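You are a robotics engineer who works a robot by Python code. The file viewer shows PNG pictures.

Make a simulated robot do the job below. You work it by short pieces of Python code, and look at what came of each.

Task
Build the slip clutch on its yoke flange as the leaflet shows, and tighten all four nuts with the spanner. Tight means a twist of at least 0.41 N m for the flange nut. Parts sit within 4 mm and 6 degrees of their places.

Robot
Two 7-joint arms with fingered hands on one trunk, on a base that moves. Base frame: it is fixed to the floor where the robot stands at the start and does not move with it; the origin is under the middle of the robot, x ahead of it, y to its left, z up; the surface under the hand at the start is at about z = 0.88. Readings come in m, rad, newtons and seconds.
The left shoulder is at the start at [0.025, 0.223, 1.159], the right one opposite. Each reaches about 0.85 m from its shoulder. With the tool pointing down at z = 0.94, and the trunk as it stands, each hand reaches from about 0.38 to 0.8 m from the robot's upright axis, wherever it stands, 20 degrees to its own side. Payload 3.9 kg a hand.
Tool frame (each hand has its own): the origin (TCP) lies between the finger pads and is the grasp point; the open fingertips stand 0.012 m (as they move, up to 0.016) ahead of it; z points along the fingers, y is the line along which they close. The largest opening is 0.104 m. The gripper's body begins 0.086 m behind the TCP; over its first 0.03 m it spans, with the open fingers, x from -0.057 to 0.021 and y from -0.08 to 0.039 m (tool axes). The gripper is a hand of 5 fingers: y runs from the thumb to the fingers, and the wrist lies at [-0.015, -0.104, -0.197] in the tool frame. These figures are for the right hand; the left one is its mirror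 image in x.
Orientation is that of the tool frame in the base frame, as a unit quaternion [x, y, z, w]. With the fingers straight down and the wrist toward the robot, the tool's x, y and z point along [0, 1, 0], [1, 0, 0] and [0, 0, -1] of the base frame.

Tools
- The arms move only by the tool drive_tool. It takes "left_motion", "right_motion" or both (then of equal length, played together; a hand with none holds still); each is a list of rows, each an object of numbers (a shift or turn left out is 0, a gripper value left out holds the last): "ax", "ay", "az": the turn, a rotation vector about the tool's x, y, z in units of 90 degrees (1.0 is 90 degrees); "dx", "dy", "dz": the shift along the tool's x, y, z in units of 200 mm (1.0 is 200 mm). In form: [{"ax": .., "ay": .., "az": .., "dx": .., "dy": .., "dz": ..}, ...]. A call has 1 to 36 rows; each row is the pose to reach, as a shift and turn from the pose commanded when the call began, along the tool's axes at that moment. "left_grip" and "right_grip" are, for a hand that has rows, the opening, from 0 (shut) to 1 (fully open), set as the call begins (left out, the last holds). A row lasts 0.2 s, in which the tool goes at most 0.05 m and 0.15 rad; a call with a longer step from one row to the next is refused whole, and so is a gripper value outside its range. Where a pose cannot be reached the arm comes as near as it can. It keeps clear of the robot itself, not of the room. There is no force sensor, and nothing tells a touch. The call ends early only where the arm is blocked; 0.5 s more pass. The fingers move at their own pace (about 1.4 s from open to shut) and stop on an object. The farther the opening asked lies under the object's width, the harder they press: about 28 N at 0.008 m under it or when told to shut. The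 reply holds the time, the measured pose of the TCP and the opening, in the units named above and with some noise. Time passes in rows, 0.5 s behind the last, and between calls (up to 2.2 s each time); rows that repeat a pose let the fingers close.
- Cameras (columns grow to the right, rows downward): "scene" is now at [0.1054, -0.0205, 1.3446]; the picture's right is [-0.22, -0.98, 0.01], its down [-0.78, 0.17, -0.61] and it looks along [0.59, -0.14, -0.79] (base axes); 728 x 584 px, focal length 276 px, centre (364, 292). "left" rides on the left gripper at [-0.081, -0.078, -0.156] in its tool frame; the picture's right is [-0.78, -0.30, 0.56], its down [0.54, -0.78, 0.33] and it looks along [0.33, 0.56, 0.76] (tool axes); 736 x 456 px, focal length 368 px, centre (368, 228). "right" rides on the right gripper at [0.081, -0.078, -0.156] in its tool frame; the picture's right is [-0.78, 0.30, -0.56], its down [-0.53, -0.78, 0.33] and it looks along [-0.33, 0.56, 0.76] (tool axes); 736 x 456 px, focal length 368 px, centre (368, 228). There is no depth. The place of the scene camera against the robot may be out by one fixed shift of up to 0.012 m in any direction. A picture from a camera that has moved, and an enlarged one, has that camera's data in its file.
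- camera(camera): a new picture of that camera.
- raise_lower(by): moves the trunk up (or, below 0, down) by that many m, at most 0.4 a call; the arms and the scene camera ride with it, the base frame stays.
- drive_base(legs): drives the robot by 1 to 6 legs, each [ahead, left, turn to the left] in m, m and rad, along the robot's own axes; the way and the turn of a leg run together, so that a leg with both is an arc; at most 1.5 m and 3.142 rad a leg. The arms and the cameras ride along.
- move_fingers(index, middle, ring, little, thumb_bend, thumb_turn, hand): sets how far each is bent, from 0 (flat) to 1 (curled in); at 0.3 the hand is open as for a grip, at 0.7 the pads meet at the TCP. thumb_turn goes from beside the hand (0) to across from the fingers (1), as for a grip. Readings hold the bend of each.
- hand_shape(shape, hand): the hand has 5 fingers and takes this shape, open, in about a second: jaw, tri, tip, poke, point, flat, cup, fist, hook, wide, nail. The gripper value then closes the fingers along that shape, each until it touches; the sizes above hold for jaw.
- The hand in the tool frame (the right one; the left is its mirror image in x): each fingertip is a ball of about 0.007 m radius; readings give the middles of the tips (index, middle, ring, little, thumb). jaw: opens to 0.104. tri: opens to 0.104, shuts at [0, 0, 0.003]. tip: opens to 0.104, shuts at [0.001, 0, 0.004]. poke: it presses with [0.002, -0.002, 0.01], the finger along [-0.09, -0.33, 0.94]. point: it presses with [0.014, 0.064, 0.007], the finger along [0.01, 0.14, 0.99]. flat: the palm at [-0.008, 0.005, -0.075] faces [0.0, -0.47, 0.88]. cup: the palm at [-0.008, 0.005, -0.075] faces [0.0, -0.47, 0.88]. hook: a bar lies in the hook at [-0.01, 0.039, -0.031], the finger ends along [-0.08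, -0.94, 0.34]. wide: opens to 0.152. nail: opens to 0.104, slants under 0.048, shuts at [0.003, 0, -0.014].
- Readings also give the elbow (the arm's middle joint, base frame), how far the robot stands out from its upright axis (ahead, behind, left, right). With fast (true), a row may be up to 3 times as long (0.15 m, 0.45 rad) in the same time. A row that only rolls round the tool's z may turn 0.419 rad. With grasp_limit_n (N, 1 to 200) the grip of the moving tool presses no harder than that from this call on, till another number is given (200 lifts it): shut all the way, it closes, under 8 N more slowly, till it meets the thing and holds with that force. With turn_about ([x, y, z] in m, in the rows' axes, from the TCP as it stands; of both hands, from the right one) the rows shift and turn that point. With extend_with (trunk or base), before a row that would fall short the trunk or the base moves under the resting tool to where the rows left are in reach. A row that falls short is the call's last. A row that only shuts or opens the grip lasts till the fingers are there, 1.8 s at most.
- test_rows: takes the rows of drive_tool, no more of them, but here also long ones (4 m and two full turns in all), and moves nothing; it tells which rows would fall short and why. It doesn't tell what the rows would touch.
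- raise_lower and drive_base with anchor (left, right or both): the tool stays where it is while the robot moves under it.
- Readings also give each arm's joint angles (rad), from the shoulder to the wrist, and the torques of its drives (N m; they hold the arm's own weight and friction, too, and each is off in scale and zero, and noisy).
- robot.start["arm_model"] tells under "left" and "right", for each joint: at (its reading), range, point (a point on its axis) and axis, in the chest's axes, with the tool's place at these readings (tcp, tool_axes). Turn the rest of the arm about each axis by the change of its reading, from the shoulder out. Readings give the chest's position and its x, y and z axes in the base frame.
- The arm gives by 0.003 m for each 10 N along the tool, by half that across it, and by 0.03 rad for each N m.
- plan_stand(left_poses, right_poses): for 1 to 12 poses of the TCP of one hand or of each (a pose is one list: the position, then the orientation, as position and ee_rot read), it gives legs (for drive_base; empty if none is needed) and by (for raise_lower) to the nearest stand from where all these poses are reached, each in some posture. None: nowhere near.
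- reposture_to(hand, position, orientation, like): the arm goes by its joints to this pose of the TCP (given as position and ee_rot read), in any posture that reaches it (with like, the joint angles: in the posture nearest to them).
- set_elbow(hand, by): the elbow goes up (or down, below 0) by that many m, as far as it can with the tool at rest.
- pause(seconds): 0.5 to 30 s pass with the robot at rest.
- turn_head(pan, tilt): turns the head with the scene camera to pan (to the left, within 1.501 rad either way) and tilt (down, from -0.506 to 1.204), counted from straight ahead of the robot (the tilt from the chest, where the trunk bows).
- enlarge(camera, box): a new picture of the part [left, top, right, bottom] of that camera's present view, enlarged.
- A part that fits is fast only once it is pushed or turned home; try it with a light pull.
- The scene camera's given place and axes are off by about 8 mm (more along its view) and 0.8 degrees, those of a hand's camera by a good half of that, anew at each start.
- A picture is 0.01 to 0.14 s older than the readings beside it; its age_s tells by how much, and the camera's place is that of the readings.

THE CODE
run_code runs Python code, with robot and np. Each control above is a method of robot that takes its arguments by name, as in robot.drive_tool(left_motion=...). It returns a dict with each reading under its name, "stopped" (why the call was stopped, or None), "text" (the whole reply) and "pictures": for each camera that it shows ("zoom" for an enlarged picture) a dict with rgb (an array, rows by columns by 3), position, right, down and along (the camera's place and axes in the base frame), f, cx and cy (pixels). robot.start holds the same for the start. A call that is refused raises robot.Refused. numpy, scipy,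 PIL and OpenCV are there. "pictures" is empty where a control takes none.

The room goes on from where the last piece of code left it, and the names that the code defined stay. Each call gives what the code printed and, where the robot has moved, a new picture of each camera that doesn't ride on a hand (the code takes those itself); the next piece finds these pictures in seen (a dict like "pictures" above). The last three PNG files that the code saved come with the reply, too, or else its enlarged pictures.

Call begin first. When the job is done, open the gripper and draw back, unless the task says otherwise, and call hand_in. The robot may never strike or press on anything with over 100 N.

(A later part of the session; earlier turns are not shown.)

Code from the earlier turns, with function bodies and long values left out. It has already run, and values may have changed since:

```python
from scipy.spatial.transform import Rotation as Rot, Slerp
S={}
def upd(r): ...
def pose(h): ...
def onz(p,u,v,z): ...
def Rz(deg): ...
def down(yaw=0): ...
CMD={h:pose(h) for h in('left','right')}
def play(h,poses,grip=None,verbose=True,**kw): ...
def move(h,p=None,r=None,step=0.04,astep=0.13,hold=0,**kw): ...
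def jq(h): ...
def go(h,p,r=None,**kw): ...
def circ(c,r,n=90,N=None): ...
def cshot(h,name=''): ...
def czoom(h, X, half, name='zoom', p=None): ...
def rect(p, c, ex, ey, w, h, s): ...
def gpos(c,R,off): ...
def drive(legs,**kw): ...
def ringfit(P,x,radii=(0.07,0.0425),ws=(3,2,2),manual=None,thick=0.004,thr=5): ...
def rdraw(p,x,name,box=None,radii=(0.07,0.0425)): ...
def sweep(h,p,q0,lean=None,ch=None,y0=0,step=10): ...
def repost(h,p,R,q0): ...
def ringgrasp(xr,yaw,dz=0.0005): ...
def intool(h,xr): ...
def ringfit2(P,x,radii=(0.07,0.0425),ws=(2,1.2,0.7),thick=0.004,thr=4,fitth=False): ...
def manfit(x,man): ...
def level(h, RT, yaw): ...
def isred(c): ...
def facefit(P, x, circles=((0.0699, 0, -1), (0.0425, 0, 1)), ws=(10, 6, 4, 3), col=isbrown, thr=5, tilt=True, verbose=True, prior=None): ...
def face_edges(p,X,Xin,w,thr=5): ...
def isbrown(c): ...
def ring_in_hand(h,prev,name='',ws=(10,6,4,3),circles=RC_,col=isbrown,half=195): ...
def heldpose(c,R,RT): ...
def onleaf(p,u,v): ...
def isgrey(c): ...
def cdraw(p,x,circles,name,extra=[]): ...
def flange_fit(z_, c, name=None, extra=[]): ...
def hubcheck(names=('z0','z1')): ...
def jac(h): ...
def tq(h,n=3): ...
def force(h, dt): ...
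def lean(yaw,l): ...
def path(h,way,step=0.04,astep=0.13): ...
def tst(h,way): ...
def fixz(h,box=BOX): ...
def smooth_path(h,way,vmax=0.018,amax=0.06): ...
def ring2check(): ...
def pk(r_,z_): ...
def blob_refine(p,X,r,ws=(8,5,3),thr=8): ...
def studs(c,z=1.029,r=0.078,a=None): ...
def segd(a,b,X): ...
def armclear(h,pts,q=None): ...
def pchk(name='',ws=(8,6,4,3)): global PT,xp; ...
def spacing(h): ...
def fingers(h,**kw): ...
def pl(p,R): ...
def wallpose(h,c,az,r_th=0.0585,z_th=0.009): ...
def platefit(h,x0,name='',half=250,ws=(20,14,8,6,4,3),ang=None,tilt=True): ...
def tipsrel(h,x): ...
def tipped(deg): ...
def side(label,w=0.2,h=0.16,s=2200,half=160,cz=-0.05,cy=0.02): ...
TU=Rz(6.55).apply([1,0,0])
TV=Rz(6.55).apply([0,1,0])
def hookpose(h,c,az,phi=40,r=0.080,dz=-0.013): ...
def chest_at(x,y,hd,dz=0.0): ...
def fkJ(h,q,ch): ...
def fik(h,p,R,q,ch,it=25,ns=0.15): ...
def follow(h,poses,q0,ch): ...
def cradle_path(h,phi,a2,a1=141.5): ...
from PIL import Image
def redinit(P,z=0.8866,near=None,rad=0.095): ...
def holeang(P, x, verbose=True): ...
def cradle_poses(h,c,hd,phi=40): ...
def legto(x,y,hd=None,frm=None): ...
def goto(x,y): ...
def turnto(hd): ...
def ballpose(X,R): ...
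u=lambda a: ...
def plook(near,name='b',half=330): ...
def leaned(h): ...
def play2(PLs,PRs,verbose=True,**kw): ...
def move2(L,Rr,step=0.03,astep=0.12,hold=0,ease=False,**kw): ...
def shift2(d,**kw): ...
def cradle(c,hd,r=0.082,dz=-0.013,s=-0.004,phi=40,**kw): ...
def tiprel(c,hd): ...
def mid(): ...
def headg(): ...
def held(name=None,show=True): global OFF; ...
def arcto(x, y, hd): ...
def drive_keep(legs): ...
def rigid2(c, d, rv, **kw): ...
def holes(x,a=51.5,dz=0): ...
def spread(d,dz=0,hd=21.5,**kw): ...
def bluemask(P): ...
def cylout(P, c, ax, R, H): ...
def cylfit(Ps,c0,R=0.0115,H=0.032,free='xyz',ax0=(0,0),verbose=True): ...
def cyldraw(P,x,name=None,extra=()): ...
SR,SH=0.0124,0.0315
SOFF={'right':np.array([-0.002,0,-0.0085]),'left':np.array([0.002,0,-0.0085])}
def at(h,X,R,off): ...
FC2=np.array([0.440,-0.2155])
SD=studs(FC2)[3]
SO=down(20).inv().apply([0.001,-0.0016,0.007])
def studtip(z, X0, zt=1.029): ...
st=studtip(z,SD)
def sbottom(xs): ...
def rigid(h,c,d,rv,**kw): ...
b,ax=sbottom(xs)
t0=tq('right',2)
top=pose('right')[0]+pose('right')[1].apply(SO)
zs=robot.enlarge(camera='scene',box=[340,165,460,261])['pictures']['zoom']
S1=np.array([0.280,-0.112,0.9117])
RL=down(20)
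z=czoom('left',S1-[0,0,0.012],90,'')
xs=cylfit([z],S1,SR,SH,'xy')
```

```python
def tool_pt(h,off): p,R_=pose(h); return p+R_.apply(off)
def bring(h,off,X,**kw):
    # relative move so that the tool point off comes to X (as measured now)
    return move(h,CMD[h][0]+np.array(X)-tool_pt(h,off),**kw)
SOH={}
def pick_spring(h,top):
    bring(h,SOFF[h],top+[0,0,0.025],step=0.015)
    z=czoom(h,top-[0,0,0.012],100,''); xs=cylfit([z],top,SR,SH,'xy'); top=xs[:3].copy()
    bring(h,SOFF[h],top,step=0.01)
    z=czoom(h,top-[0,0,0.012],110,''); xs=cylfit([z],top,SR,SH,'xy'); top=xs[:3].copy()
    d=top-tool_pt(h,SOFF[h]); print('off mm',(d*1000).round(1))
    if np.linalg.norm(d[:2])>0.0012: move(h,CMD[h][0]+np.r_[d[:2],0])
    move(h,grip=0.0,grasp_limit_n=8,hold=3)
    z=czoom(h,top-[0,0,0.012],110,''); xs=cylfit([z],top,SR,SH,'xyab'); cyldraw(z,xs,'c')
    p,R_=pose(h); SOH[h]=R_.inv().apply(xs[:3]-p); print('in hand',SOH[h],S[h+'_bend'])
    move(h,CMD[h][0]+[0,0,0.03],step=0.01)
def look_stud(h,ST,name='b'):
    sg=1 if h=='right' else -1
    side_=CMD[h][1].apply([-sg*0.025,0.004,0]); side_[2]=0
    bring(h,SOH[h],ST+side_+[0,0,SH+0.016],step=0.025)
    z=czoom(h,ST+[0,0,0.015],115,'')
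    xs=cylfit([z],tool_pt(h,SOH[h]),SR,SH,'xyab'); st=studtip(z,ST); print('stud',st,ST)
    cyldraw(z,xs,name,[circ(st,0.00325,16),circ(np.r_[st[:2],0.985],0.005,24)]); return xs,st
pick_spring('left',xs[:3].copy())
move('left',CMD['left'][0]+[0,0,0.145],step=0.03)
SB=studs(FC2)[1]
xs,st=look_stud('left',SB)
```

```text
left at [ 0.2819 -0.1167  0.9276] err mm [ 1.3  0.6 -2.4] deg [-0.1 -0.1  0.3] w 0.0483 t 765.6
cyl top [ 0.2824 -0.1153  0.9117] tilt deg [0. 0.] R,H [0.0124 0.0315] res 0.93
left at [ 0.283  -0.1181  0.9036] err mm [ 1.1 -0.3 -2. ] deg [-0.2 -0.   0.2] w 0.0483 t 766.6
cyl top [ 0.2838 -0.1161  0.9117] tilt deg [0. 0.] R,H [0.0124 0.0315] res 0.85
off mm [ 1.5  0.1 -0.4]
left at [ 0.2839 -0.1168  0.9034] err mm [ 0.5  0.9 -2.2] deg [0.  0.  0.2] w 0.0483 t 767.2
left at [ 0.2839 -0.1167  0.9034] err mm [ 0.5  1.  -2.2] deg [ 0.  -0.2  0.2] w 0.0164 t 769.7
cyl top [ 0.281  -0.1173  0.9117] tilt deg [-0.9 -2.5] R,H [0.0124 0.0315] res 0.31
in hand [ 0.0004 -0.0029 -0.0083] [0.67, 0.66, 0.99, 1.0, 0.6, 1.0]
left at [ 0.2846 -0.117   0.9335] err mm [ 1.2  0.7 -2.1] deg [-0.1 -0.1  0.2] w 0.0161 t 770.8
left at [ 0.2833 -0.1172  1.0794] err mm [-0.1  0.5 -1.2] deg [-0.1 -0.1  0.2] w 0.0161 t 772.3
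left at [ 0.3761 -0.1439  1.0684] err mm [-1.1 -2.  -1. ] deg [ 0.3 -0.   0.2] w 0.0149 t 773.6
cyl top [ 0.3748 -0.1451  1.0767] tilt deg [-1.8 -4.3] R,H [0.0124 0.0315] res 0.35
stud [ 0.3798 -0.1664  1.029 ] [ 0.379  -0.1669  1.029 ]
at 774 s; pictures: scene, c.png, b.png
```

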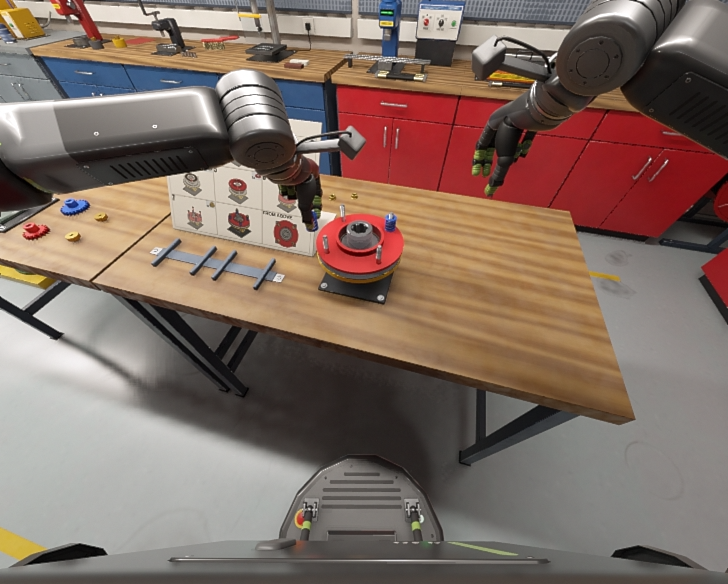

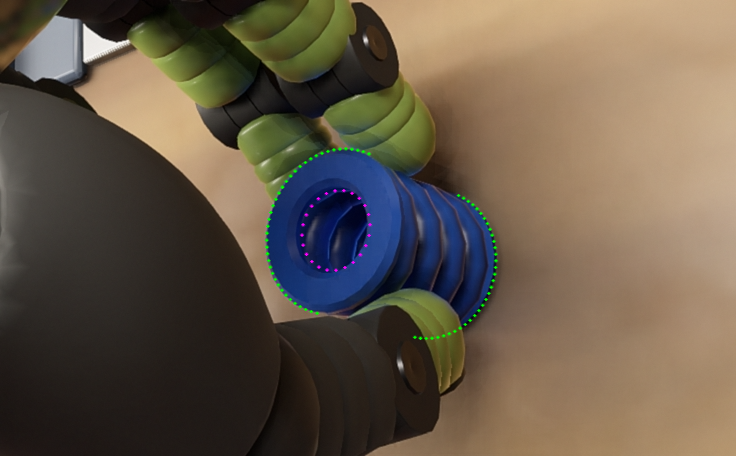

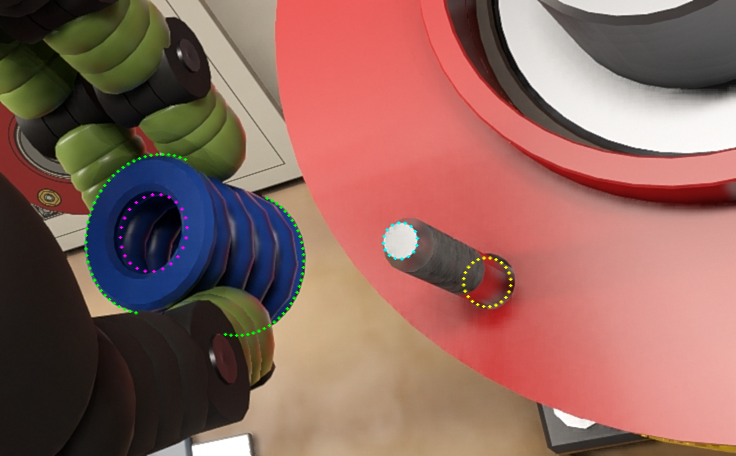

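```python
def spring_on(h,xs,st):
    b,ax=sbottom(xs)
    rigid(h,b,np.r_[st[:2]-b[:2],1.036-b[2]],np.cross(ax,[0,0,1]),step=0.01)
    t0=tq(h,2)
    move(h,CMD[h][0]+[0,0,-0.02],step=0.003)
    F=force(h,tq(h,2)-t0); print('force',F)
    z=czoom(h,st,110,''); xs=cylfit([z],tool_pt(h,SOH[h]),SR,SH,'xyab')
    cyldraw(z,xs,'b',[circ(st,0.00325,16),circ(np.r_[st[:2],0.985],0.005,24)]); return t0,xs,F
def spring_down(h,t0,xs,st):
    move(h,CMD[h][0]+[0,0,0.9865+SH-xs[2]],step=0.004)
    print('force',force(h,tq(h,2)-t0))
    move(h,grip=0.42,hold=1)
    move(h,CMD[h][0]+[0,0,0.08],step=0.015)
    z=czoom(h,st-[0,0,0.025],100,''); xs=cylfit([z],np.r_[st[:2],1.0165],SR,SH,'xy'); cyldraw(z,xs,'c')
t0,xs,F=spring_on('left',xs,st)
if abs(F[2])<1.5 and np.abs(xs[3:5]).max()<0.07: spring_down('left',t0,xs,st)
```

```text
left at [ 0.381  -0.1637  1.0588] err mm [-0.9  0.1 -1.3] deg [ 0.3 -0.3  0.3] w 0.0163 t 775.3
left at [ 0.3835 -0.1642  1.0385] err mm [ 1.6 -0.4 -1.6] deg [ 0.2 -0.2  0.1] w 0.0181 t 777.6
force [-0.2902 -1.1335  0.6851]
cyl top [ 0.3794 -0.1622  1.0467] tilt deg [-0.5  6.3] R,H [0.0124 0.0315] res 0.38
at 778 s; pictures: scene, b.png
```

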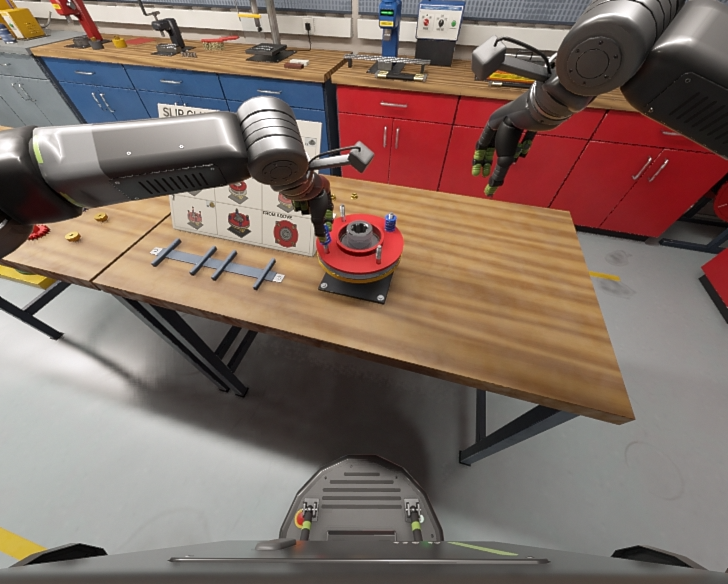

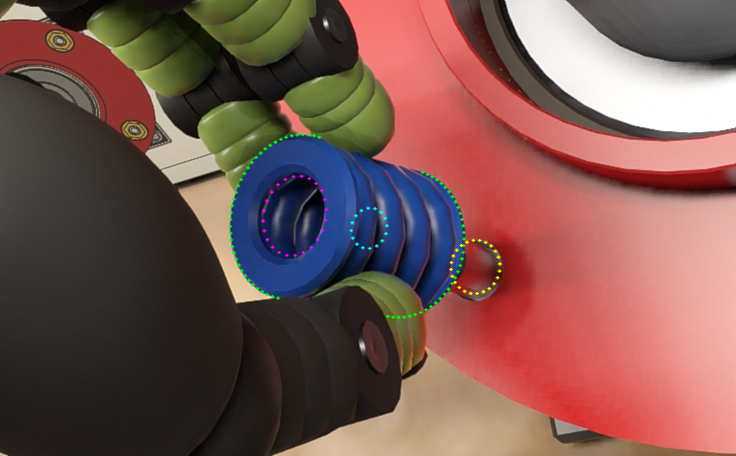

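```python
move('left',CMD['left'][0]+[0,-0.003,0])
print(force('left',tq('left',2)-t0))
z=czoom('left',st,110,''); xs=cylfit([z],tool_pt('left',SOH['left']),SR,SH,'xyab'); cyldraw(z,xs,'b',[circ(st,0.00325,16),circ(np.r_[st[:2],0.985],0.005,24)])
zs=robot.enlarge(camera='scene',box=[280,185,400,281])['pictures']['zoom']; Image.fromarray(zs['rgb']).save('a.png')
```

```text
left at [ 0.3823 -0.1651  1.0383] err mm [ 0.4  1.7 -1.8] deg [ 0.3 -0.3  0.3] w 0.015 t 778.6
[ 0.2968 -0.0502 -0.4348]
cyl top [ 0.3804 -0.1662  1.0469] tilt deg [-0.   1.3] R,H [0.0124 0.0315] res 0.39
at 779 s; pictures: scene, b.png, a.png
```

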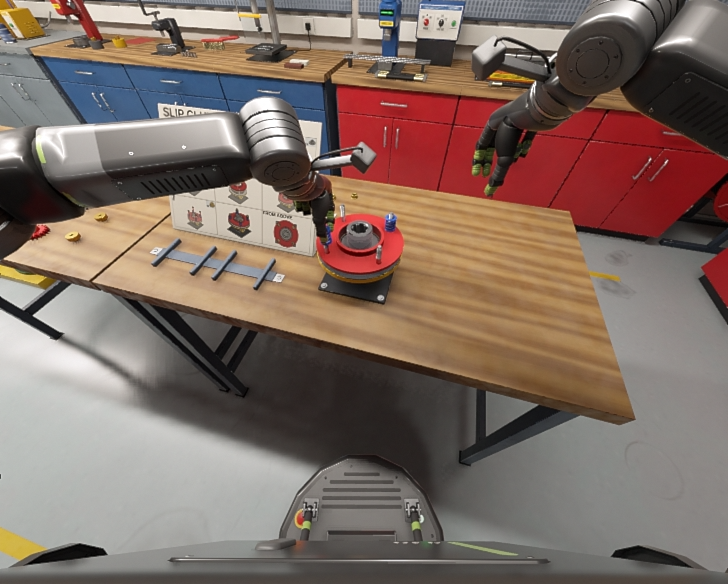

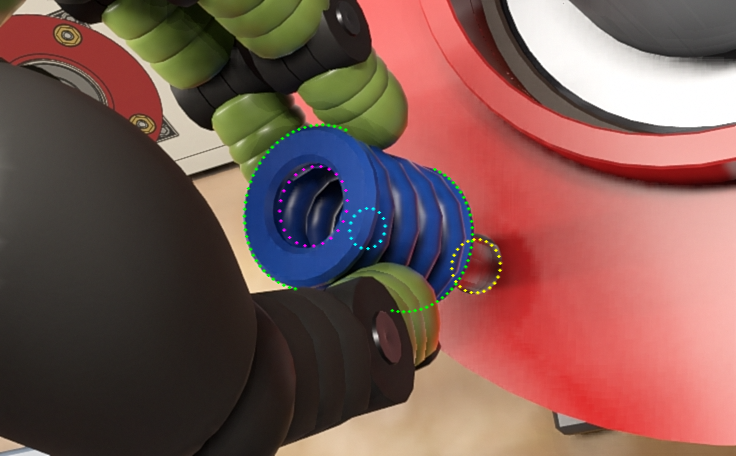

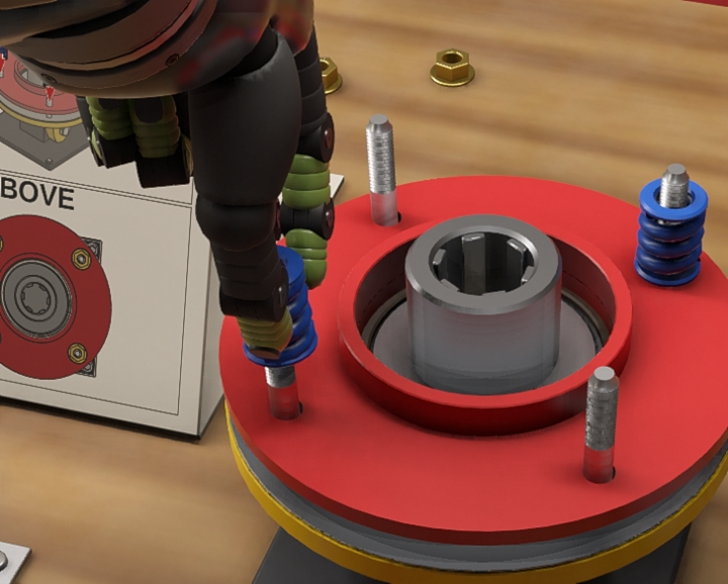

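```python
spring_down('left',t0,xs,st)
go('left',[0.30,-0.14,1.20])
zs=robot.enlarge(camera='scene',box=[300,190,420,286])['pictures']['zoom']; Image.fromarray(zs['rgb']).save('a.png')
print(S['stands out'])
```

```text
left at [ 0.3816 -0.1662  1.0103] err mm [-0.3  0.6 -0.9] deg [ 0.2 -0.2  0.1] w 0.0153 t 781.1
force [ 0.6116 -0.5025  1.6409]
left at [ 0.3817 -0.1648  1.0095] err mm [-0.2  2.  -1.7] deg [ 0.3 -0.3  0.3] w 0.0418 t 783.2
left at [ 0.3819 -0.1673  1.0902] err mm [-0.  -0.5 -1. ] deg [ 0.3 -0.3  0.3] w 0.0418 t 784.9
cyl top [ 0.379  -0.1667  1.0165] tilt deg [0. 0.] R,H [0.0124 0.0315] res 0.94
left at [ 0.299  -0.1401  1.1991] err mm [-1.  -0.1 -0.9] deg [ 0.3 -0.3  0.3] w 0.0418 t 786.6
[0.599, 0.357, 0.492, 0.523]
at 787 s; pictures: scene, c.png, a.png
```

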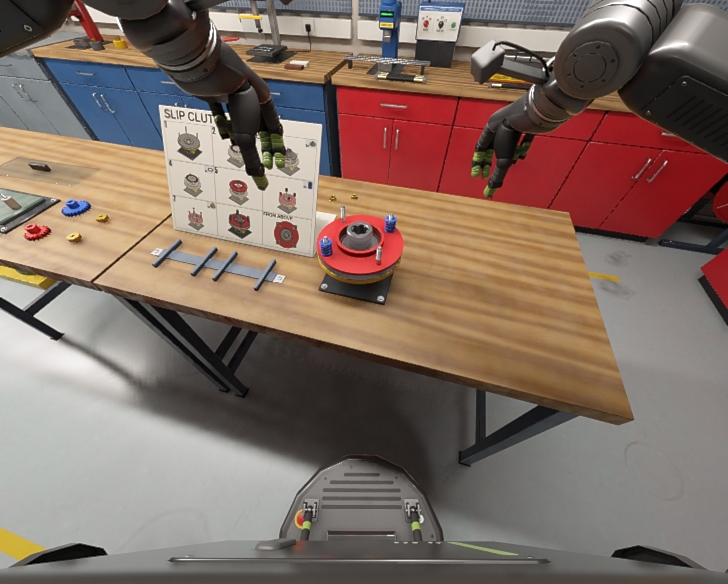

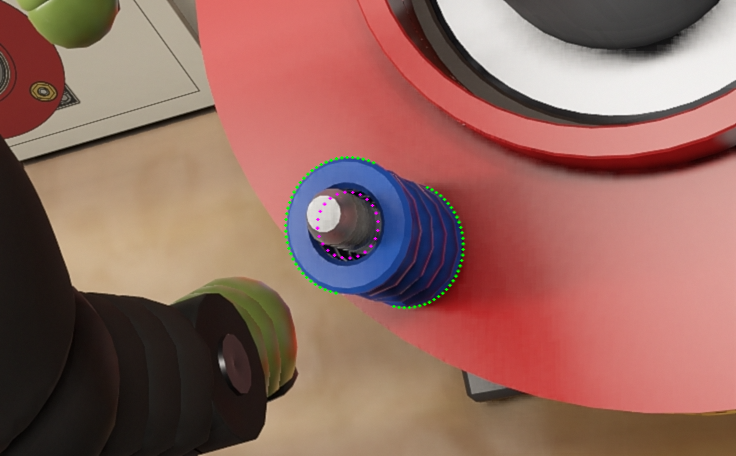

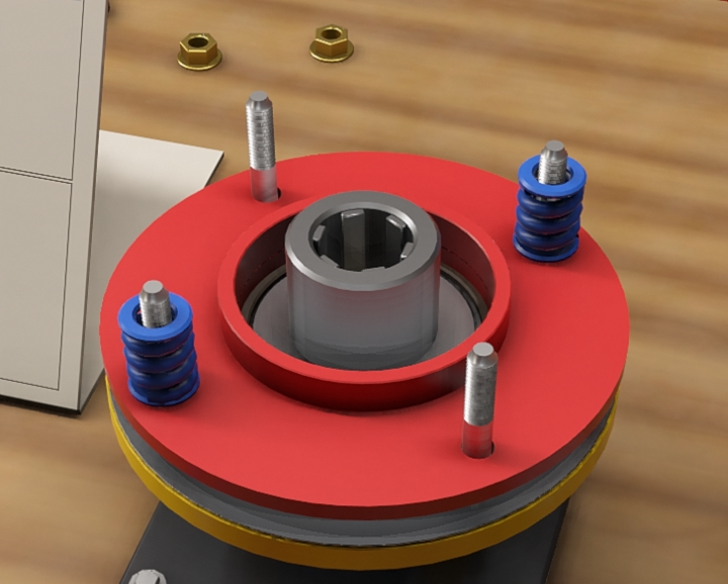

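```python
go('left',[0.12,0.0,1.25])
ims=[robot.enlarge(camera='scene',box=b)['pictures']['zoom']['rgb'] for b in ([165,165,275,253],[225,165,335,253])]
Image.fromarray(ims[0]).save('a.png'); Image.fromarray(ims[1]).save('b.png')
```

```text
left at [ 0.1205 -0.0008  1.249 ] err mm [ 0.5 -0.8 -1. ] deg [ 0.3 -0.3  0.3] w 0.0418 t 788.9
at 789 s; pictures: scene, a.png, b.png
```

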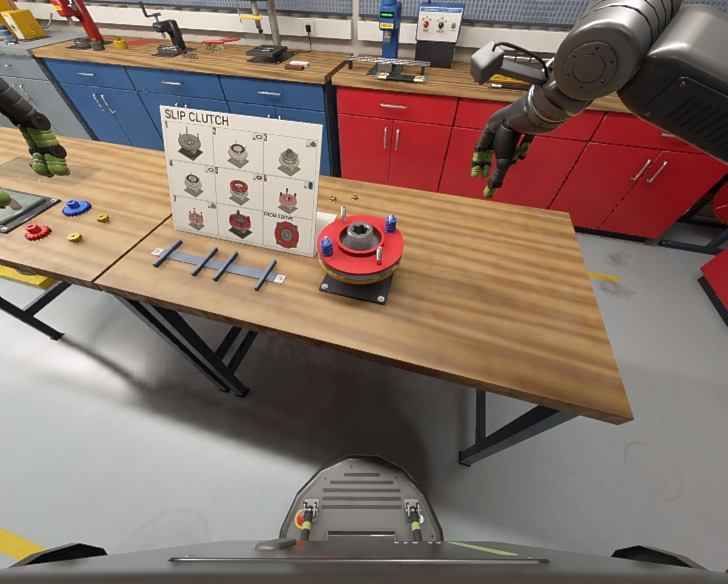

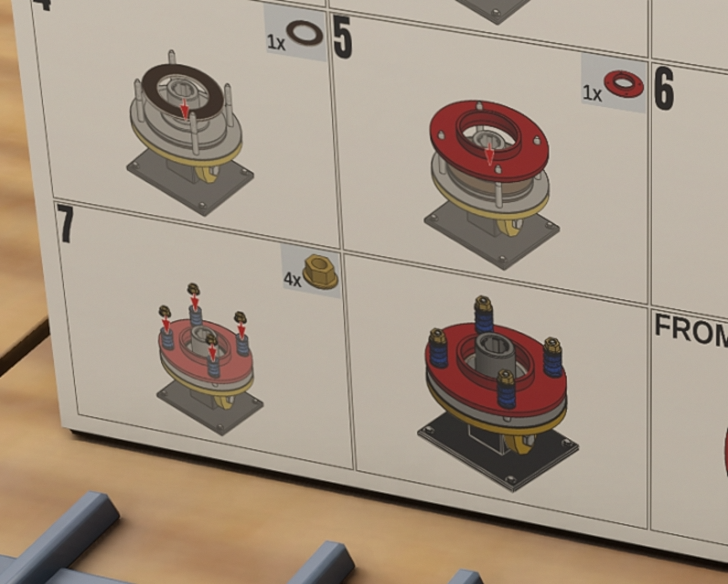

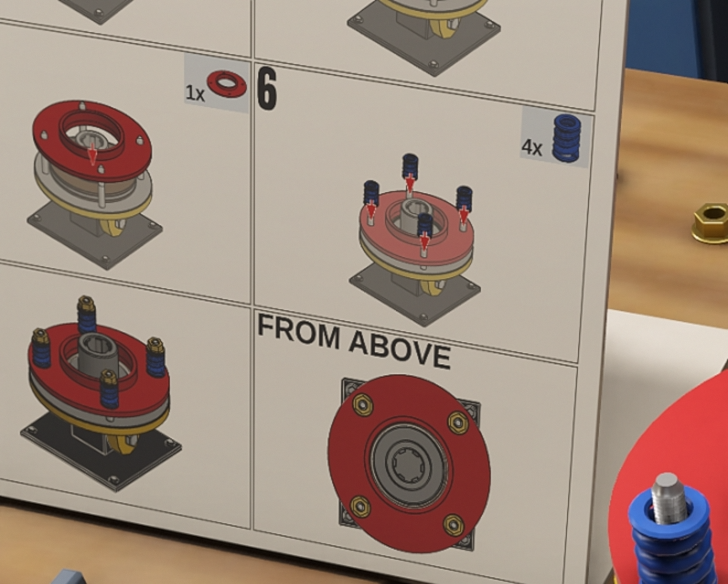

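```python
def bp(x,y,z):
    bx,by,bh=S['robot x, y, heading']; return Rz(np.degrees(bh)).apply([x,y,z])+[bx,by,0]
def bhd(): return np.degrees(S['robot x, y, heading'][2])
go('left',bp(0.38,0.22,1.22),down(bhd())); go('right',bp(0.38,-0.22,1.22),down(bhd()))
print(S['stands out'],S['left_elbow'],S['right_elbow'])
goto(-0.07,-1.27); turnto(6.5)
upd(robot.turn_head(pan=-0.15,tilt=0.6))
```

```text
left at [ 0.1996 -0.0844  1.2192] err mm [ 0.7 -2.6 -0.8] deg [ 0.2 -0.1  0.2] w 0.0418 t 790.1
right at [ 0.364  -0.4904  1.2207] err mm [ 0.7 -0.4  0.7] deg [-0.1  0.1 -0.2] w 0.0435 t 792.3
[0.448, 0.357, 0.561, 0.562] [-0.0937, 0.0948, 1.3006] [0.2769, -0.8179, 1.2898]
drive None [-0.0627, -1.2835, 0.378] 796.7
drive None [-0.0689, -1.2869, 0.112] 798.1
at 799 s; pictures: scene
```

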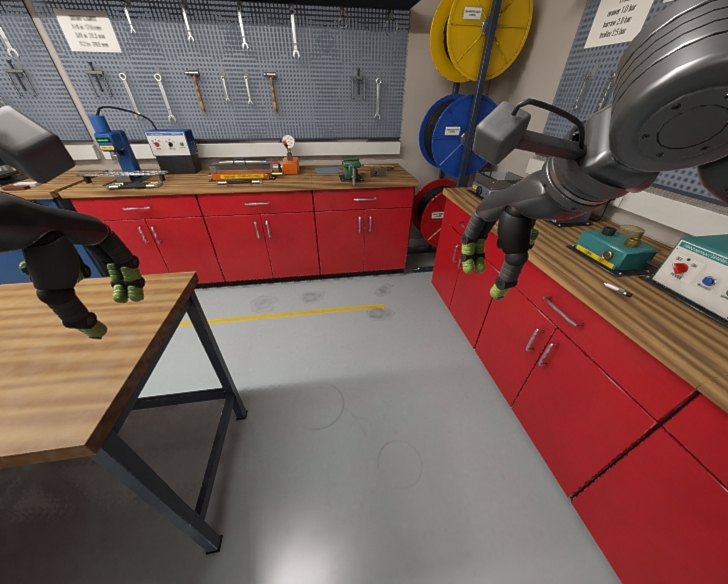

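```python
P=seen['scene']
for nm,uv,z in [('right cab floor near',(572,498),0.08),('right cab floor far',(432,282),0.08),('right top far corner',(443,190),0.9),('right top near',(727,405),0.9),('back cab floor R',(405,272),0.0),('back cab floor L',(200,288),0.0),('back top R',(417,183),0.9),('table leg far',(241,419),0),('table leg near',(213,551),0),('table corner',(197,272),0.88)]:
    print(nm,onz(P,*uv,z).round(3))
```

```text
right cab floor near [ 0.435 -2.158  0.08 ]
right cab floor far [ 2.031 -1.962  0.08 ]
right top far corner [ 1.902 -1.883  0.9  ]
right top near [ 0.34  -2.049  0.9  ]
back cab floor R [ 2.334 -1.779  0.   ]
back cab floor L [2.118 0.099 0.   ]
back top R [ 2.081 -1.744  0.9  ]
table leg far [ 0.867 -0.666  0.   ]
table leg near [ 0.339 -0.73   0.   ]
table corner [ 0.933 -0.707  0.88 ]
at 799 s; pictures: none, as the robot has not moved
```

```python
drive([[1.44,-0.03,0]])
turnto(96.5)
upd(robot.turn_head(pan=0.2,tilt=0.65))
```

```text
drive None [1.3702, -1.1432, 0.118] 806.9
drive None [1.369, -1.1478, 1.688] 810.9
at 812 s; pictures: scene
```

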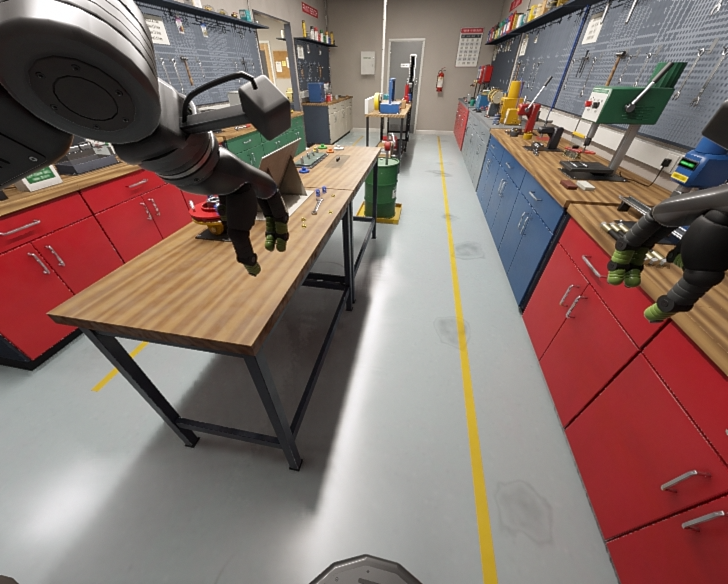

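```python
P=seen['scene']
for nm,uv,z in [('leg foot',(295,468),0.0),('far leg foot',(350,310),0.0),('corner',(252,346),0.88),('far corner',(353,190),0.88),('cab',(566,428),0.08),('cab top',(565,208),0.9)]:
    print(nm,onz(P,*uv,z).round(3))
turnto(186.55)
upd(robot.turn_head(pan=0,tilt=0.87))
goto(1.22,0.25)
```

```text
leg foot [ 0.881 -0.682  0.   ]
far leg foot [0.748 0.4   0.   ]
corner [ 0.929 -0.7    0.88 ]
far corner [0.774 0.473 0.88 ]
cab [ 2.054 -0.153  0.08 ]
cab top [1.853 0.473 0.9  ]
drive None [1.3695, -1.1456, -3.021] 816.2
drive None [1.2295, 0.2418, -3.027] 824.7
at 825 s; pictures: scene
```

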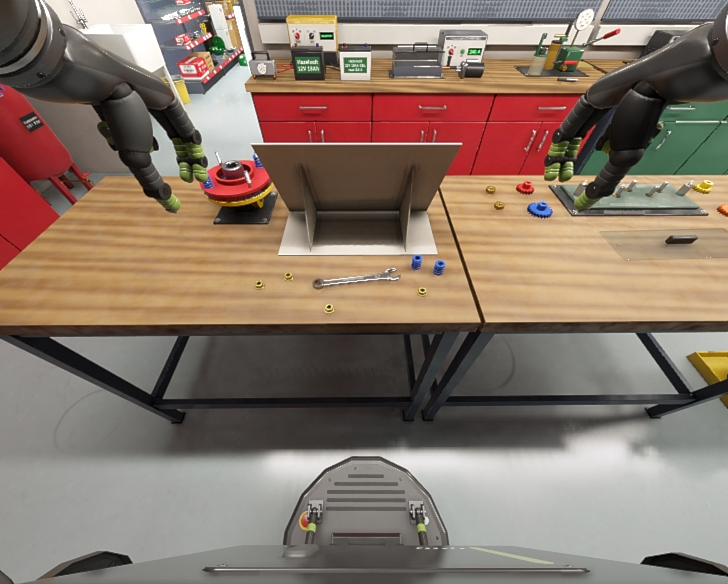

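```python
P=seen['scene']
for nm,uv,z in [('s4',(417,262),0.895),('s3',(439,267),0.895),('n1',(259,285),0.885),('n2',(288,276),0.885),('n3',(329,308),0.885),('n4',(422,292),0.885),('ring',(319,284),0.895),('open',(392,273),0.885),('stretcher',(300,403),0.17),('leg',(408,420),0),('FC',(237,178),0.985)]:
    print(nm,onz(P,*uv,z).round(3))
zs=robot.enlarge(camera='scene',box=[250,190,460,358])['pictures']['zoom']; Image.fromarray(zs['rgb']).save('a.png')
H0=186.55
go('right',[0.69,0.34,1.03],down(H0),grip=0.46)
Pr=cshot('right','b')
```

```text
s4 [0.628 0.308 0.895]
s3 [0.639 0.362 0.895]
n1 [ 0.74  -0.068  0.885]
n2 [ 0.703 -0.007  0.885]
n3 [0.787 0.112 0.885]
n4 [0.717 0.321 0.885]
ring [0.728 0.078 0.895]
open [0.664 0.247 0.885]
stretcher [ 0.798 -0.085  0.17 ]
leg [0.768 0.397 0.   ]
FC [ 0.441 -0.212  0.985]
right at [0.6883 0.338  1.03  ] err mm [-1.7 -2.   0. ] deg [ 0.  -0.2 -0.2] w 0.0467 t 827.1
at 827 s; pictures: scene, a.png, b.png
```

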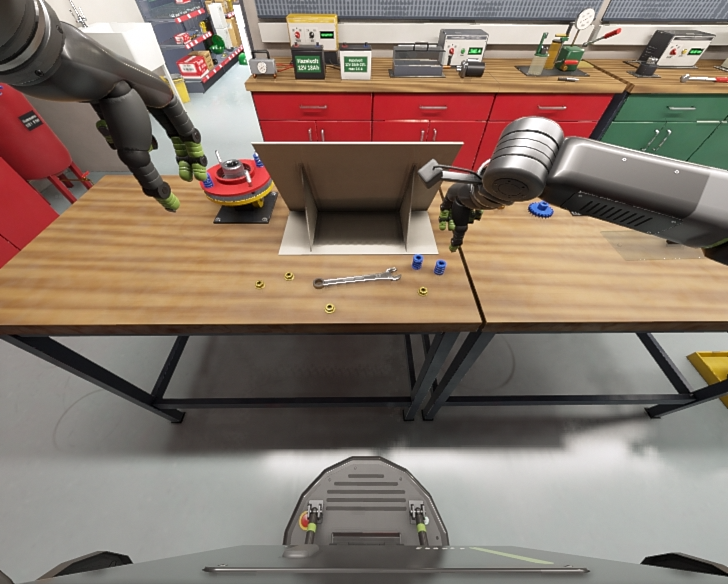

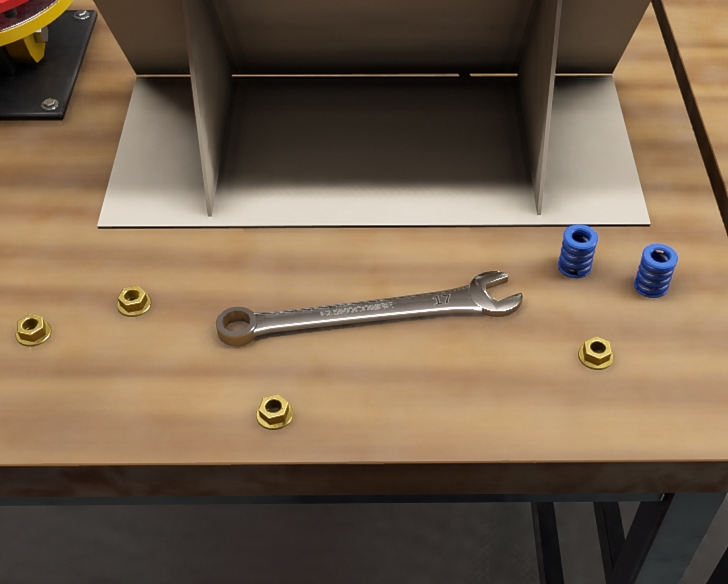

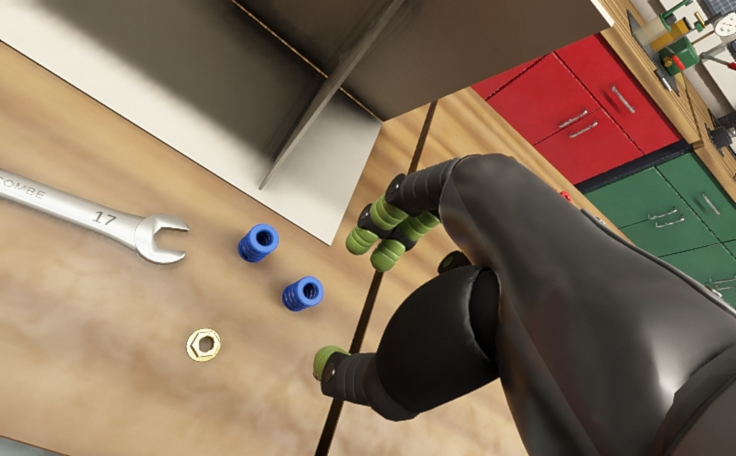

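```python
S3=onz(Pr,310,291,0.9117); S4=onz(Pr,264,238,0.9117)
z=czoom('right',(S3+S4)/2-[0,0,0.01],90,'')
x3=cylfit([z],S3,SR,SH,'xy'); x4=cylfit([z],S4,SR,SH,'xy')
print('rib foot',onz(Pr,261,189,0.882),'foot corner',onz(Pr,331,245,0.882),'n4',onz(Pr,204,344,0.883),'jaw',onz(Pr,170,240,0.886))
print(cylfit([z],S3,SR,SH,'xyz'))
```

```text
cyl top [0.6457 0.3485 0.9117] tilt deg [0. 0.] R,H [0.0124 0.0315] res 0.82
cyl top [0.6331 0.2935 0.9117] tilt deg [0. 0.] R,H [0.0124 0.0315] res 0.85
rib foot [0.5815 0.2667 0.882 ] foot corner [0.5814 0.3511 0.882 ] n4 [0.7161 0.3075 0.883 ] jaw [0.669 0.241 0.886]
cyl top [0.6443 0.3494 0.9084] tilt deg [0. 0.] R,H [0.0124 0.0315] res 0.25
[0.6443 0.3494 0.9084 0.     0.     0.0124 0.0315]
at 827 s; pictures: 1221_zoom.png
```

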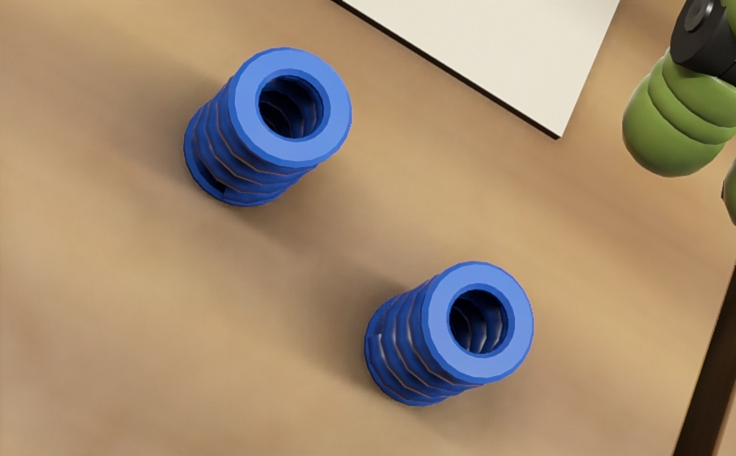

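```python
R=down(168); top=x4[:3].copy()
go('right',at('right',top,R,SOFF['right'])+[0.01,0,0.06],R)
pick_spring('right',top)
move('right',CMD['right'][0]+[0.04,0,0.06],step=0.02)
go('right',bp(0.42,-0.30,1.12),down(H0))
RL=down(170); top=x3[:3].copy()
way=[([0.72,0.25,1.06],RL),(at('left',top,RL,SOFF['left'])+[0.01,0,0.06],RL)]
tst('left',way)
```

```text
right at [0.6415 0.2889 0.9628] err mm [-1.2 -2.7 -0.4] deg [ 0.2 -0.  -0.2] w 0.0468 t 828.3
right at [0.6338 0.2917 0.9277] err mm [-0.  -2.5 -0.9] deg [ 0.2 -0.  -0. ] w 0.0468 t 829.4
cyl top [0.6342 0.2936 0.9117] tilt deg [0. 0.] R,H [0.0124 0.0315] res 0.85
right at [0.6327 0.2924 0.9044] err mm [-1.1 -1.8  0.3] deg [ 0.2 -0.  -0. ] w 0.0468 t 830.5
cyl top [0.6326 0.2937 0.9117] tilt deg [0. 0.] R,H [0.0124 0.0315] res 0.87
off mm [-0.5 -0.6 -1.2]
right at [0.6327 0.2924 0.9048] err mm [-1.1 -1.8  0.7] deg [ 0.1  0.1 -0. ] w 0.0175 t 832.8
cyl top [0.6318 0.2931 0.9117] tilt deg [ 0.5 -1.7] R,H [0.0124 0.0315] res 0.28
in hand [-0.0005  0.001  -0.0069] [0.64, 0.63, 0.98, 0.99, 0.62, 1.0]
right at [0.634  0.2933 0.9344] err mm [ 0.2 -0.9  0.3] deg [ 0.2 -0.  -0. ] w 0.0174 t 833.8
right at [0.6737 0.293  0.9952] err mm [-0.1 -1.2  1.1] deg [ 0.1  0.1 -0. ] w 0.0174 t 835.1
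right at [0.7765 0.4922 1.1188] err mm [-1.5  0.6 -1.2] deg [ 0.  -0.2  0.1] w 0.0187 t 837.0
left 9 every row is in reach
at 837 s; pictures: scene, c.png
```

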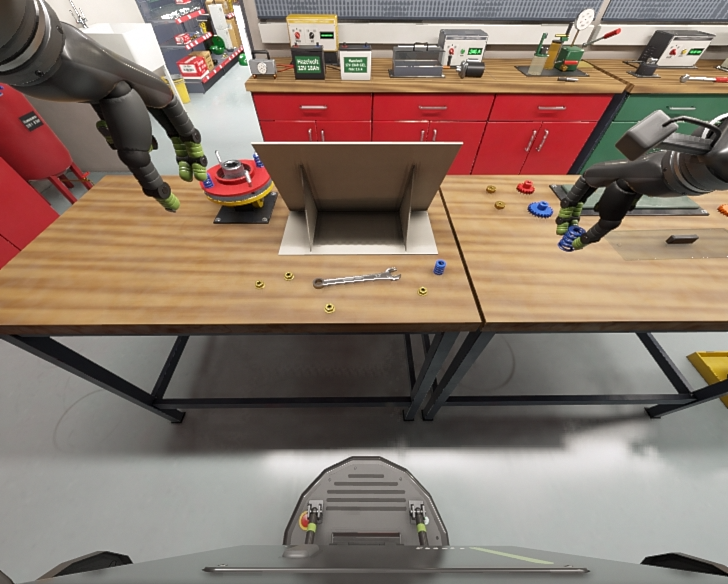

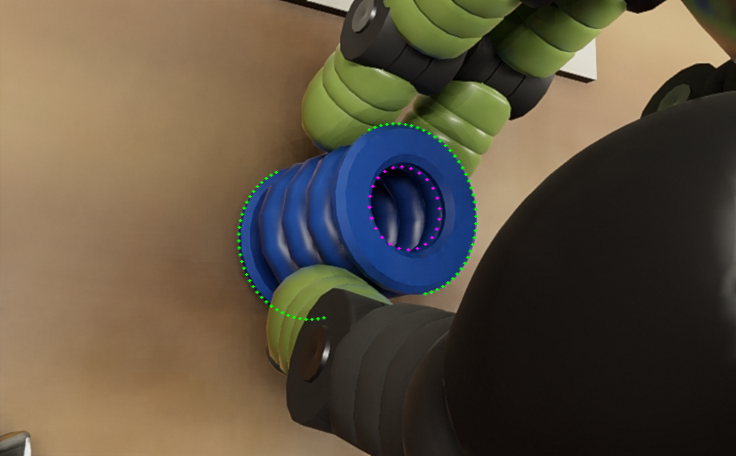

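```python
go('right',bp(0.42,-0.42,1.12),down(H0-10),step=0.025)
play('left',path('left',way),grip=0.46)
pick_spring('left',x3[:3].copy())
move('left',CMD['left'][0]+[0.05,-0.02,0.06],step=0.02)
go('left',bp(0.42,0.22,1.12),down(H0),step=0.025)
go('right',bp(0.42,-0.25,1.12),down(H0),step=0.025)
for h in ('left','right'):
    z=czoom(h,tool_pt(h,SOH[h]),110,''); xs=cylfit([z],tool_pt(h,SOH[h]),SR,SH,'xyab'); cyldraw(z,xs,{'left':'b','right':'c'}[h])
```

```text
right at [0.7627 0.6089 1.1209] err mm [-1.5 -1.9  0.9] deg [0.3 0.2 0. ] w 0.0172 t 839.1
left at [0.6548 0.3485 0.962 ] err mm [-1.3 -1.9 -1.2] deg [-0.1  0.2  0. ] w 0.046 t 842.9
left at [0.6464 0.3522 0.9291] err mm [-0.9 -0.1 -0.3] deg [0.1 0.1 0. ] w 0.046 t 844.1
cyl top [0.6475 0.3481 0.9117] tilt deg [0. 0.] R,H [0.0124 0.0315] res 0.79
left at [0.6492 0.3487 0.9042] err mm [ 0.5 -1.5  0.7] deg [-0.1  0.2  0. ] w 0.046 t 845.6
cyl top [0.6469 0.3475 0.9117] tilt deg [0. 0.] R,H [0.0124 0.0315] res 0.92
off mm [-2.   0.8 -1. ]
left at [0.646  0.3492 0.9047] err mm [-0.7 -1.8  1.2] deg [-0.1  0.1  0. ] w 0.046 t 846.3
left at [0.6458 0.3492 0.9047] err mm [-0.9 -1.8  1.2] deg [-0.1  0.1  0. ] w 0.017 t 848.8
cyl top [0.6466 0.3495 0.9117] tilt deg [0.6 2.5] R,H [0.0124 0.0315] res 0.56
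in hand [-0.0004 -0.0008 -0.007 ] [0.64, 0.65, 1.0, 1.0, 0.62, 1.0]
left at [0.6468 0.3483 0.9332] err mm [ 0.1 -2.7 -0.3] deg [-0.1  0.2  0. ] w 0.0151 t 849.8
left at [0.695  0.3287 0.9936] err mm [-1.7 -2.3  0.1] deg [-0.1  0.2  0. ] w 0.0151 t 851.4
left at [ 0.8369 -0.0273  1.119 ] err mm [-0.5 -2.3 -1. ] deg [ 0.1  0.3 -0.2] w 0.0171 t 856.0
right at [0.7826 0.44   1.1205] err mm [-1.1 -1.9  0.5] deg [0.2 0.  0.1] w 0.0182 t 858.2
cyl top [ 0.8355 -0.0265  1.1256] tilt deg [-1.1  3.3] R,H [0.0124 0.0315] res 0.41
cyl top [0.7827 0.4406 1.1274] tilt deg [ 1.1 -2. ] R,H [0.0124 0.0315] res 0.31
at 858 s; pictures: scene, b.png, c.png
```

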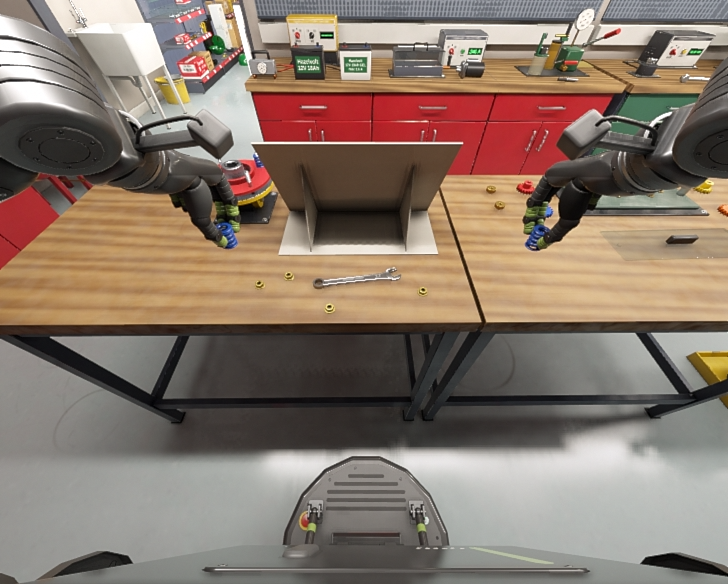

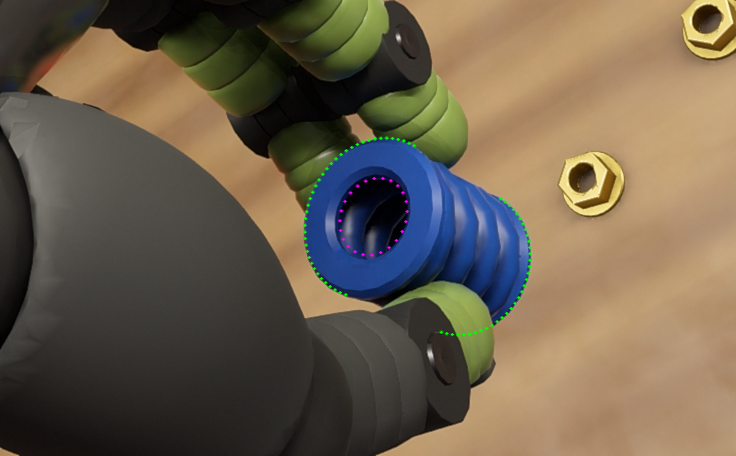

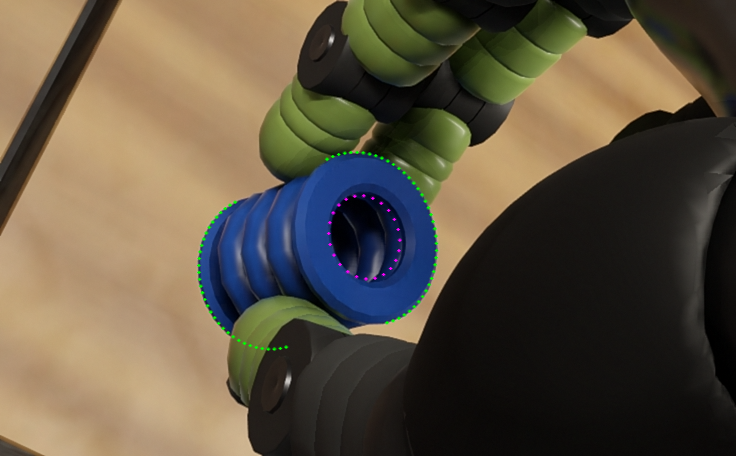

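```python
P=seen['scene']; bx,by,bh=S['robot x, y, heading']
for z in (0.05,0.17,0.3):
    X=onz(P,364,456,z); Y=onz(P,364,409,z); print(z,'base front',(X-[bx,by,0])@u(H0),'bar',(Y-[bx,by,0])@u(H0))
print('edge',(onz(P,364,323,0.88)-[bx,by,0])@u(H0))
for D in (0.62,0.66,0.70,0.74,0.78):
  for lat in (0.0,-0.15):
    ch=chest_at(0,0,0,0.0)
    out=[]
    for yaw in range(-120,181,30):
        mg,Qs=follow('right',[(np.array([D,lat,1.03]),down(y_)) for y_ in np.linspace(0,yaw,max(2,abs(yaw)//15+1))],jq('right'),ch); out.append((yaw,round(mg,2)))
    print(D,lat,[o for o in out if o[1]>0])
```

```text
0.05 base front 0.28522212550369236 bar 0.4749439424000621
0.17 base front 0.2679644070547593 bar 0.44068859962115725
0.3 base front 0.2492685454017485 bar 0.40357864494400997
edge 0.41714297851635174
0.62 0.0 [(-60, np.float64(0.14)), (-30, np.float64(0.4)), (0, np.float64(0.59)), (30, np.float64(0.59)), (60, np.float64(0.59)), (90, np.float64(0.31))]
0.62 -0.15 [(-90, np.float64(0.07)), (-60, np.float64(0.23)), (-30, np.float64(0.43)), (0, np.float64(0.69)), (30, np.float64(0.69)), (60, np.float64(0.69)), (90, np.float64(0.39))]
0.66 0.0 [(-30, np.float64(0.3)), (0, np.float64(0.49)), (30, np.float64(0.49)), (60, np.float64(0.45))]
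0.66 -0.15 [(-60, np.float64(0.28)), (-30, np.float64(0.49)), (0, np.float64(0.73)), (30, np.float64(0.74)), (60, np.float64(0.68))]
0.7 0.0 [(0, np.float64(0.34)), (30, np.float64(0.34))]
0.7 -0.15 [(-30, np.float64(0.57)), (0, np.float64(0.74)), (30, np.float64(0.74))]
0.74 0.0 []
0.74 -0.15 [(-30, np.float64(0.09)), (0, np.float64(0.47))]
0.78 0.0 []
0.78 -0.15 []
at 858 s; pictures: none, as the robot has not moved
```

```python
for z in (0.1,0.25):
    for uv in [(283,530),(448,530),(300,487),(428,487),(330,463),(398,463)]:
        X=onz(P,*uv,z)-[bx,by,0]; print(z,uv,round(X@u(H0),3),round(X@u(H0+90),3),round(np.hypot(*X[:2]),3))
```

```text
0.1 (283, 530) 0.05 0.287 0.291
0.1 (448, 530) 0.051 -0.297 0.302
0.1 (300, 487) 0.175 0.245 0.301
0.1 (428, 487) 0.175 -0.245 0.301
0.1 (330, 463) 0.253 0.136 0.288
0.1 (398, 463) 0.254 -0.136 0.288
0.25 (283, 530) 0.055 0.253 0.259
0.25 (448, 530) 0.056 -0.263 0.269
0.25 (300, 487) 0.165 0.216 0.272
0.25 (428, 487) 0.166 -0.216 0.272
0.25 (330, 463) 0.235 0.121 0.264
0.25 (398, 463) 0.235 -0.12 0.264
at 858 s; pictures: none, as the robot has not moved
```

```python
yy,zz=np.meshgrid(np.linspace(-0.085,0.36,24),np.linspace(0.88,1.155,15))
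LEAF=np.c_[(0.4283-0.1151*yy+0.5804*(zz-0.88)).ravel(),yy.ravel(),zz.ravel()]
def segdist(a,b,X):
    d=b-a; t=np.clip((X-a)@d/max(d@d,1e-9),0,1); return np.linalg.norm(X-a-t[:,None]*d,axis=1).min()
def capsules(h,p,Rm,P):
    m=np.array([1,1,1]) if h=='right' else np.array([-1,1,1]); T=lambda v: p+Rm@(np.array(v)*m)
    return [(P[1],P[3],0.07),(P[3],P[5],0.05),(P[5],T([-0.015,-0.104,-0.197]),0.05),(T([-0.015,-0.104,-0.197]),T([-0.015,-0.03,-0.11]),0.042),
            (T([0.081,-0.078,-0.156]),T([0.03,-0.09,-0.17]),0.028),(T([0.008,0.0,-0.1]),T([0.008,0.045,-0.04]),0.016),(T([-0.043,0.0,-0.1]),T([-0.043,0.035,-0.04]),0.016),(T([0.008,0.045,-0.04]),T([0.006,0.025,0.003]),0.01),(T([0.005,-0.04,-0.09]),T([0,-0.04,-0.02]),0.018)]
def leafclear(h,q,ch,X=LEAF):
    p,Rm,J,P=fkJ(h,q,ch); return min(segdist(a,b,X)-r for a,b,r in capsules(h,p,Rm,P))
E=np.array([0.815,0.194,0])
STU=studs([0.440,-0.215]); 
for h,k in (('right',0),('left',2),('right',2),('left',0)):
    res=[]
    for s in (-0.65,-0.55,-0.45,-0.35,-0.25):
        b=E+0.315*TU+s*TV
        for hd in (150,168,186,205,222):
            ch=chest_at(b[0],b[1],hd,0.02)
            for yaw in (130,150,170,190,210):
                mg,Qs=follow(h,[(STU[k]+[0,0,z_],down(yaw)) for z_ in (0.05,-0.02)],jq(h),ch)
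                if mg>0.2: res.append((round(min(leafclear(h,q,ch) for q in Qs),3),round(mg,2),s,hd,yaw))
    res.sort(key=lambda r:-min(r[0],0.05)*10-min(r[1],0.6)); print(h,k,len(res),[tuple(map(float,r)) for r in res[:14]])
```

```text
right 0 64 [(0.035, 0.58, -0.65, 186.0, 150.0), (0.03, 0.72, -0.65, 186.0, 170.0), (0.027, 0.6, -0.65, 222.0, 170.0), (0.035, 0.51, -0.55, 186.0, 150.0), (0.025, 0.62, -0.65, 205.0, 170.0), (0.023, 0.66, -0.55, 186.0, 170.0), (0.035, 0.47, -0.45, 186.0, 150.0), (0.035, 0.45, -0.65, 205.0, 150.0), (0.018, 0.61, -0.45, 186.0, 170.0), (0.035, 0.39, -0.65, 222.0, 150.0), (0.016, 0.54, -0.55, 205.0, 170.0), (0.008, 0.8, -0.65, 186.0, 190.0), (0.029, 0.38, -0.55, 205.0, 150.0), (0.007, 0.74, -0.65, 222.0, 190.0)]
left 2 24 [(0.135, 0.65, -0.55, 150.0, 170.0), (0.189, 0.62, -0.45, 150.0, 130.0), (0.156, 0.79, -0.45, 150.0, 150.0), (0.135, 0.73, -0.45, 150.0, 170.0), (0.189, 0.67, -0.35, 150.0, 130.0), (0.156, 0.77, -0.35, 150.0, 150.0), (0.135, 0.73, -0.35, 150.0, 170.0), (0.134, 0.61, -0.35, 150.0, 190.0), (0.156, 0.74, -0.25, 150.0, 150.0), (0.135, 0.75, -0.25, 150.0, 170.0), (0.134, 0.65, -0.25, 150.0, 190.0), (0.135, 0.62, -0.25, 168.0, 170.0), (0.134, 0.72, -0.25, 168.0, 190.0), (0.134, 0.63, -0.25, 168.0, 210.0)]
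right 2 31 [(0.085, 0.71, -0.65, 205.0, 170.0), (0.064, 0.68, -0.65, 205.0, 190.0), (0.059, 0.61, -0.65, 222.0, 170.0), (0.061, 0.64, -0.55, 205.0, 170.0), (0.115, 0.57, -0.65, 205.0, 150.0), (0.043, 0.74, -0.65, 222.0, 190.0), (0.037, 0.68, -0.55, 205.0, 190.0), (0.053, 0.45, -0.65, 205.0, 210.0), (0.077, 0.45, -0.65, 222.0, 150.0), (0.028, 0.78, -0.65, 222.0, 210.0), (0.099, 0.37, -0.55, 205.0, 150.0), (0.087, 0.3, -0.65, 222.0, 130.0), (0.041, 0.39, -0.55, 222.0, 150.0), (0.024, 0.55, -0.55, 222.0, 170.0)]
left 0 43 [(0.045, 0.8, -0.55, 150.0, 130.0), (0.045, 0.77, -0.45, 150.0, 130.0), (0.045, 0.61, -0.45, 168.0, 130.0), (0.045, 0.76, -0.35, 150.0, 130.0), (0.045, 0.77, -0.35, 168.0, 130.0), (0.045, 0.75, -0.25, 150.0, 130.0), (0.045, 0.73, -0.25, 168.0, 130.0), (0.045, 0.45, -0.25, 186.0, 130.0), (0.011, 0.74, -0.55, 150.0, 150.0), (0.011, 0.72, -0.45, 150.0, 150.0), (0.011, 0.64, -0.45, 168.0, 150.0), (0.011, 0.72, -0.35, 150.0, 150.0), (0.011, 0.77, -0.35, 168.0, 150.0), (0.011, 0.74, -0.25, 150.0, 150.0)]
at 858 s; pictures: none, as the robot has not moved
```

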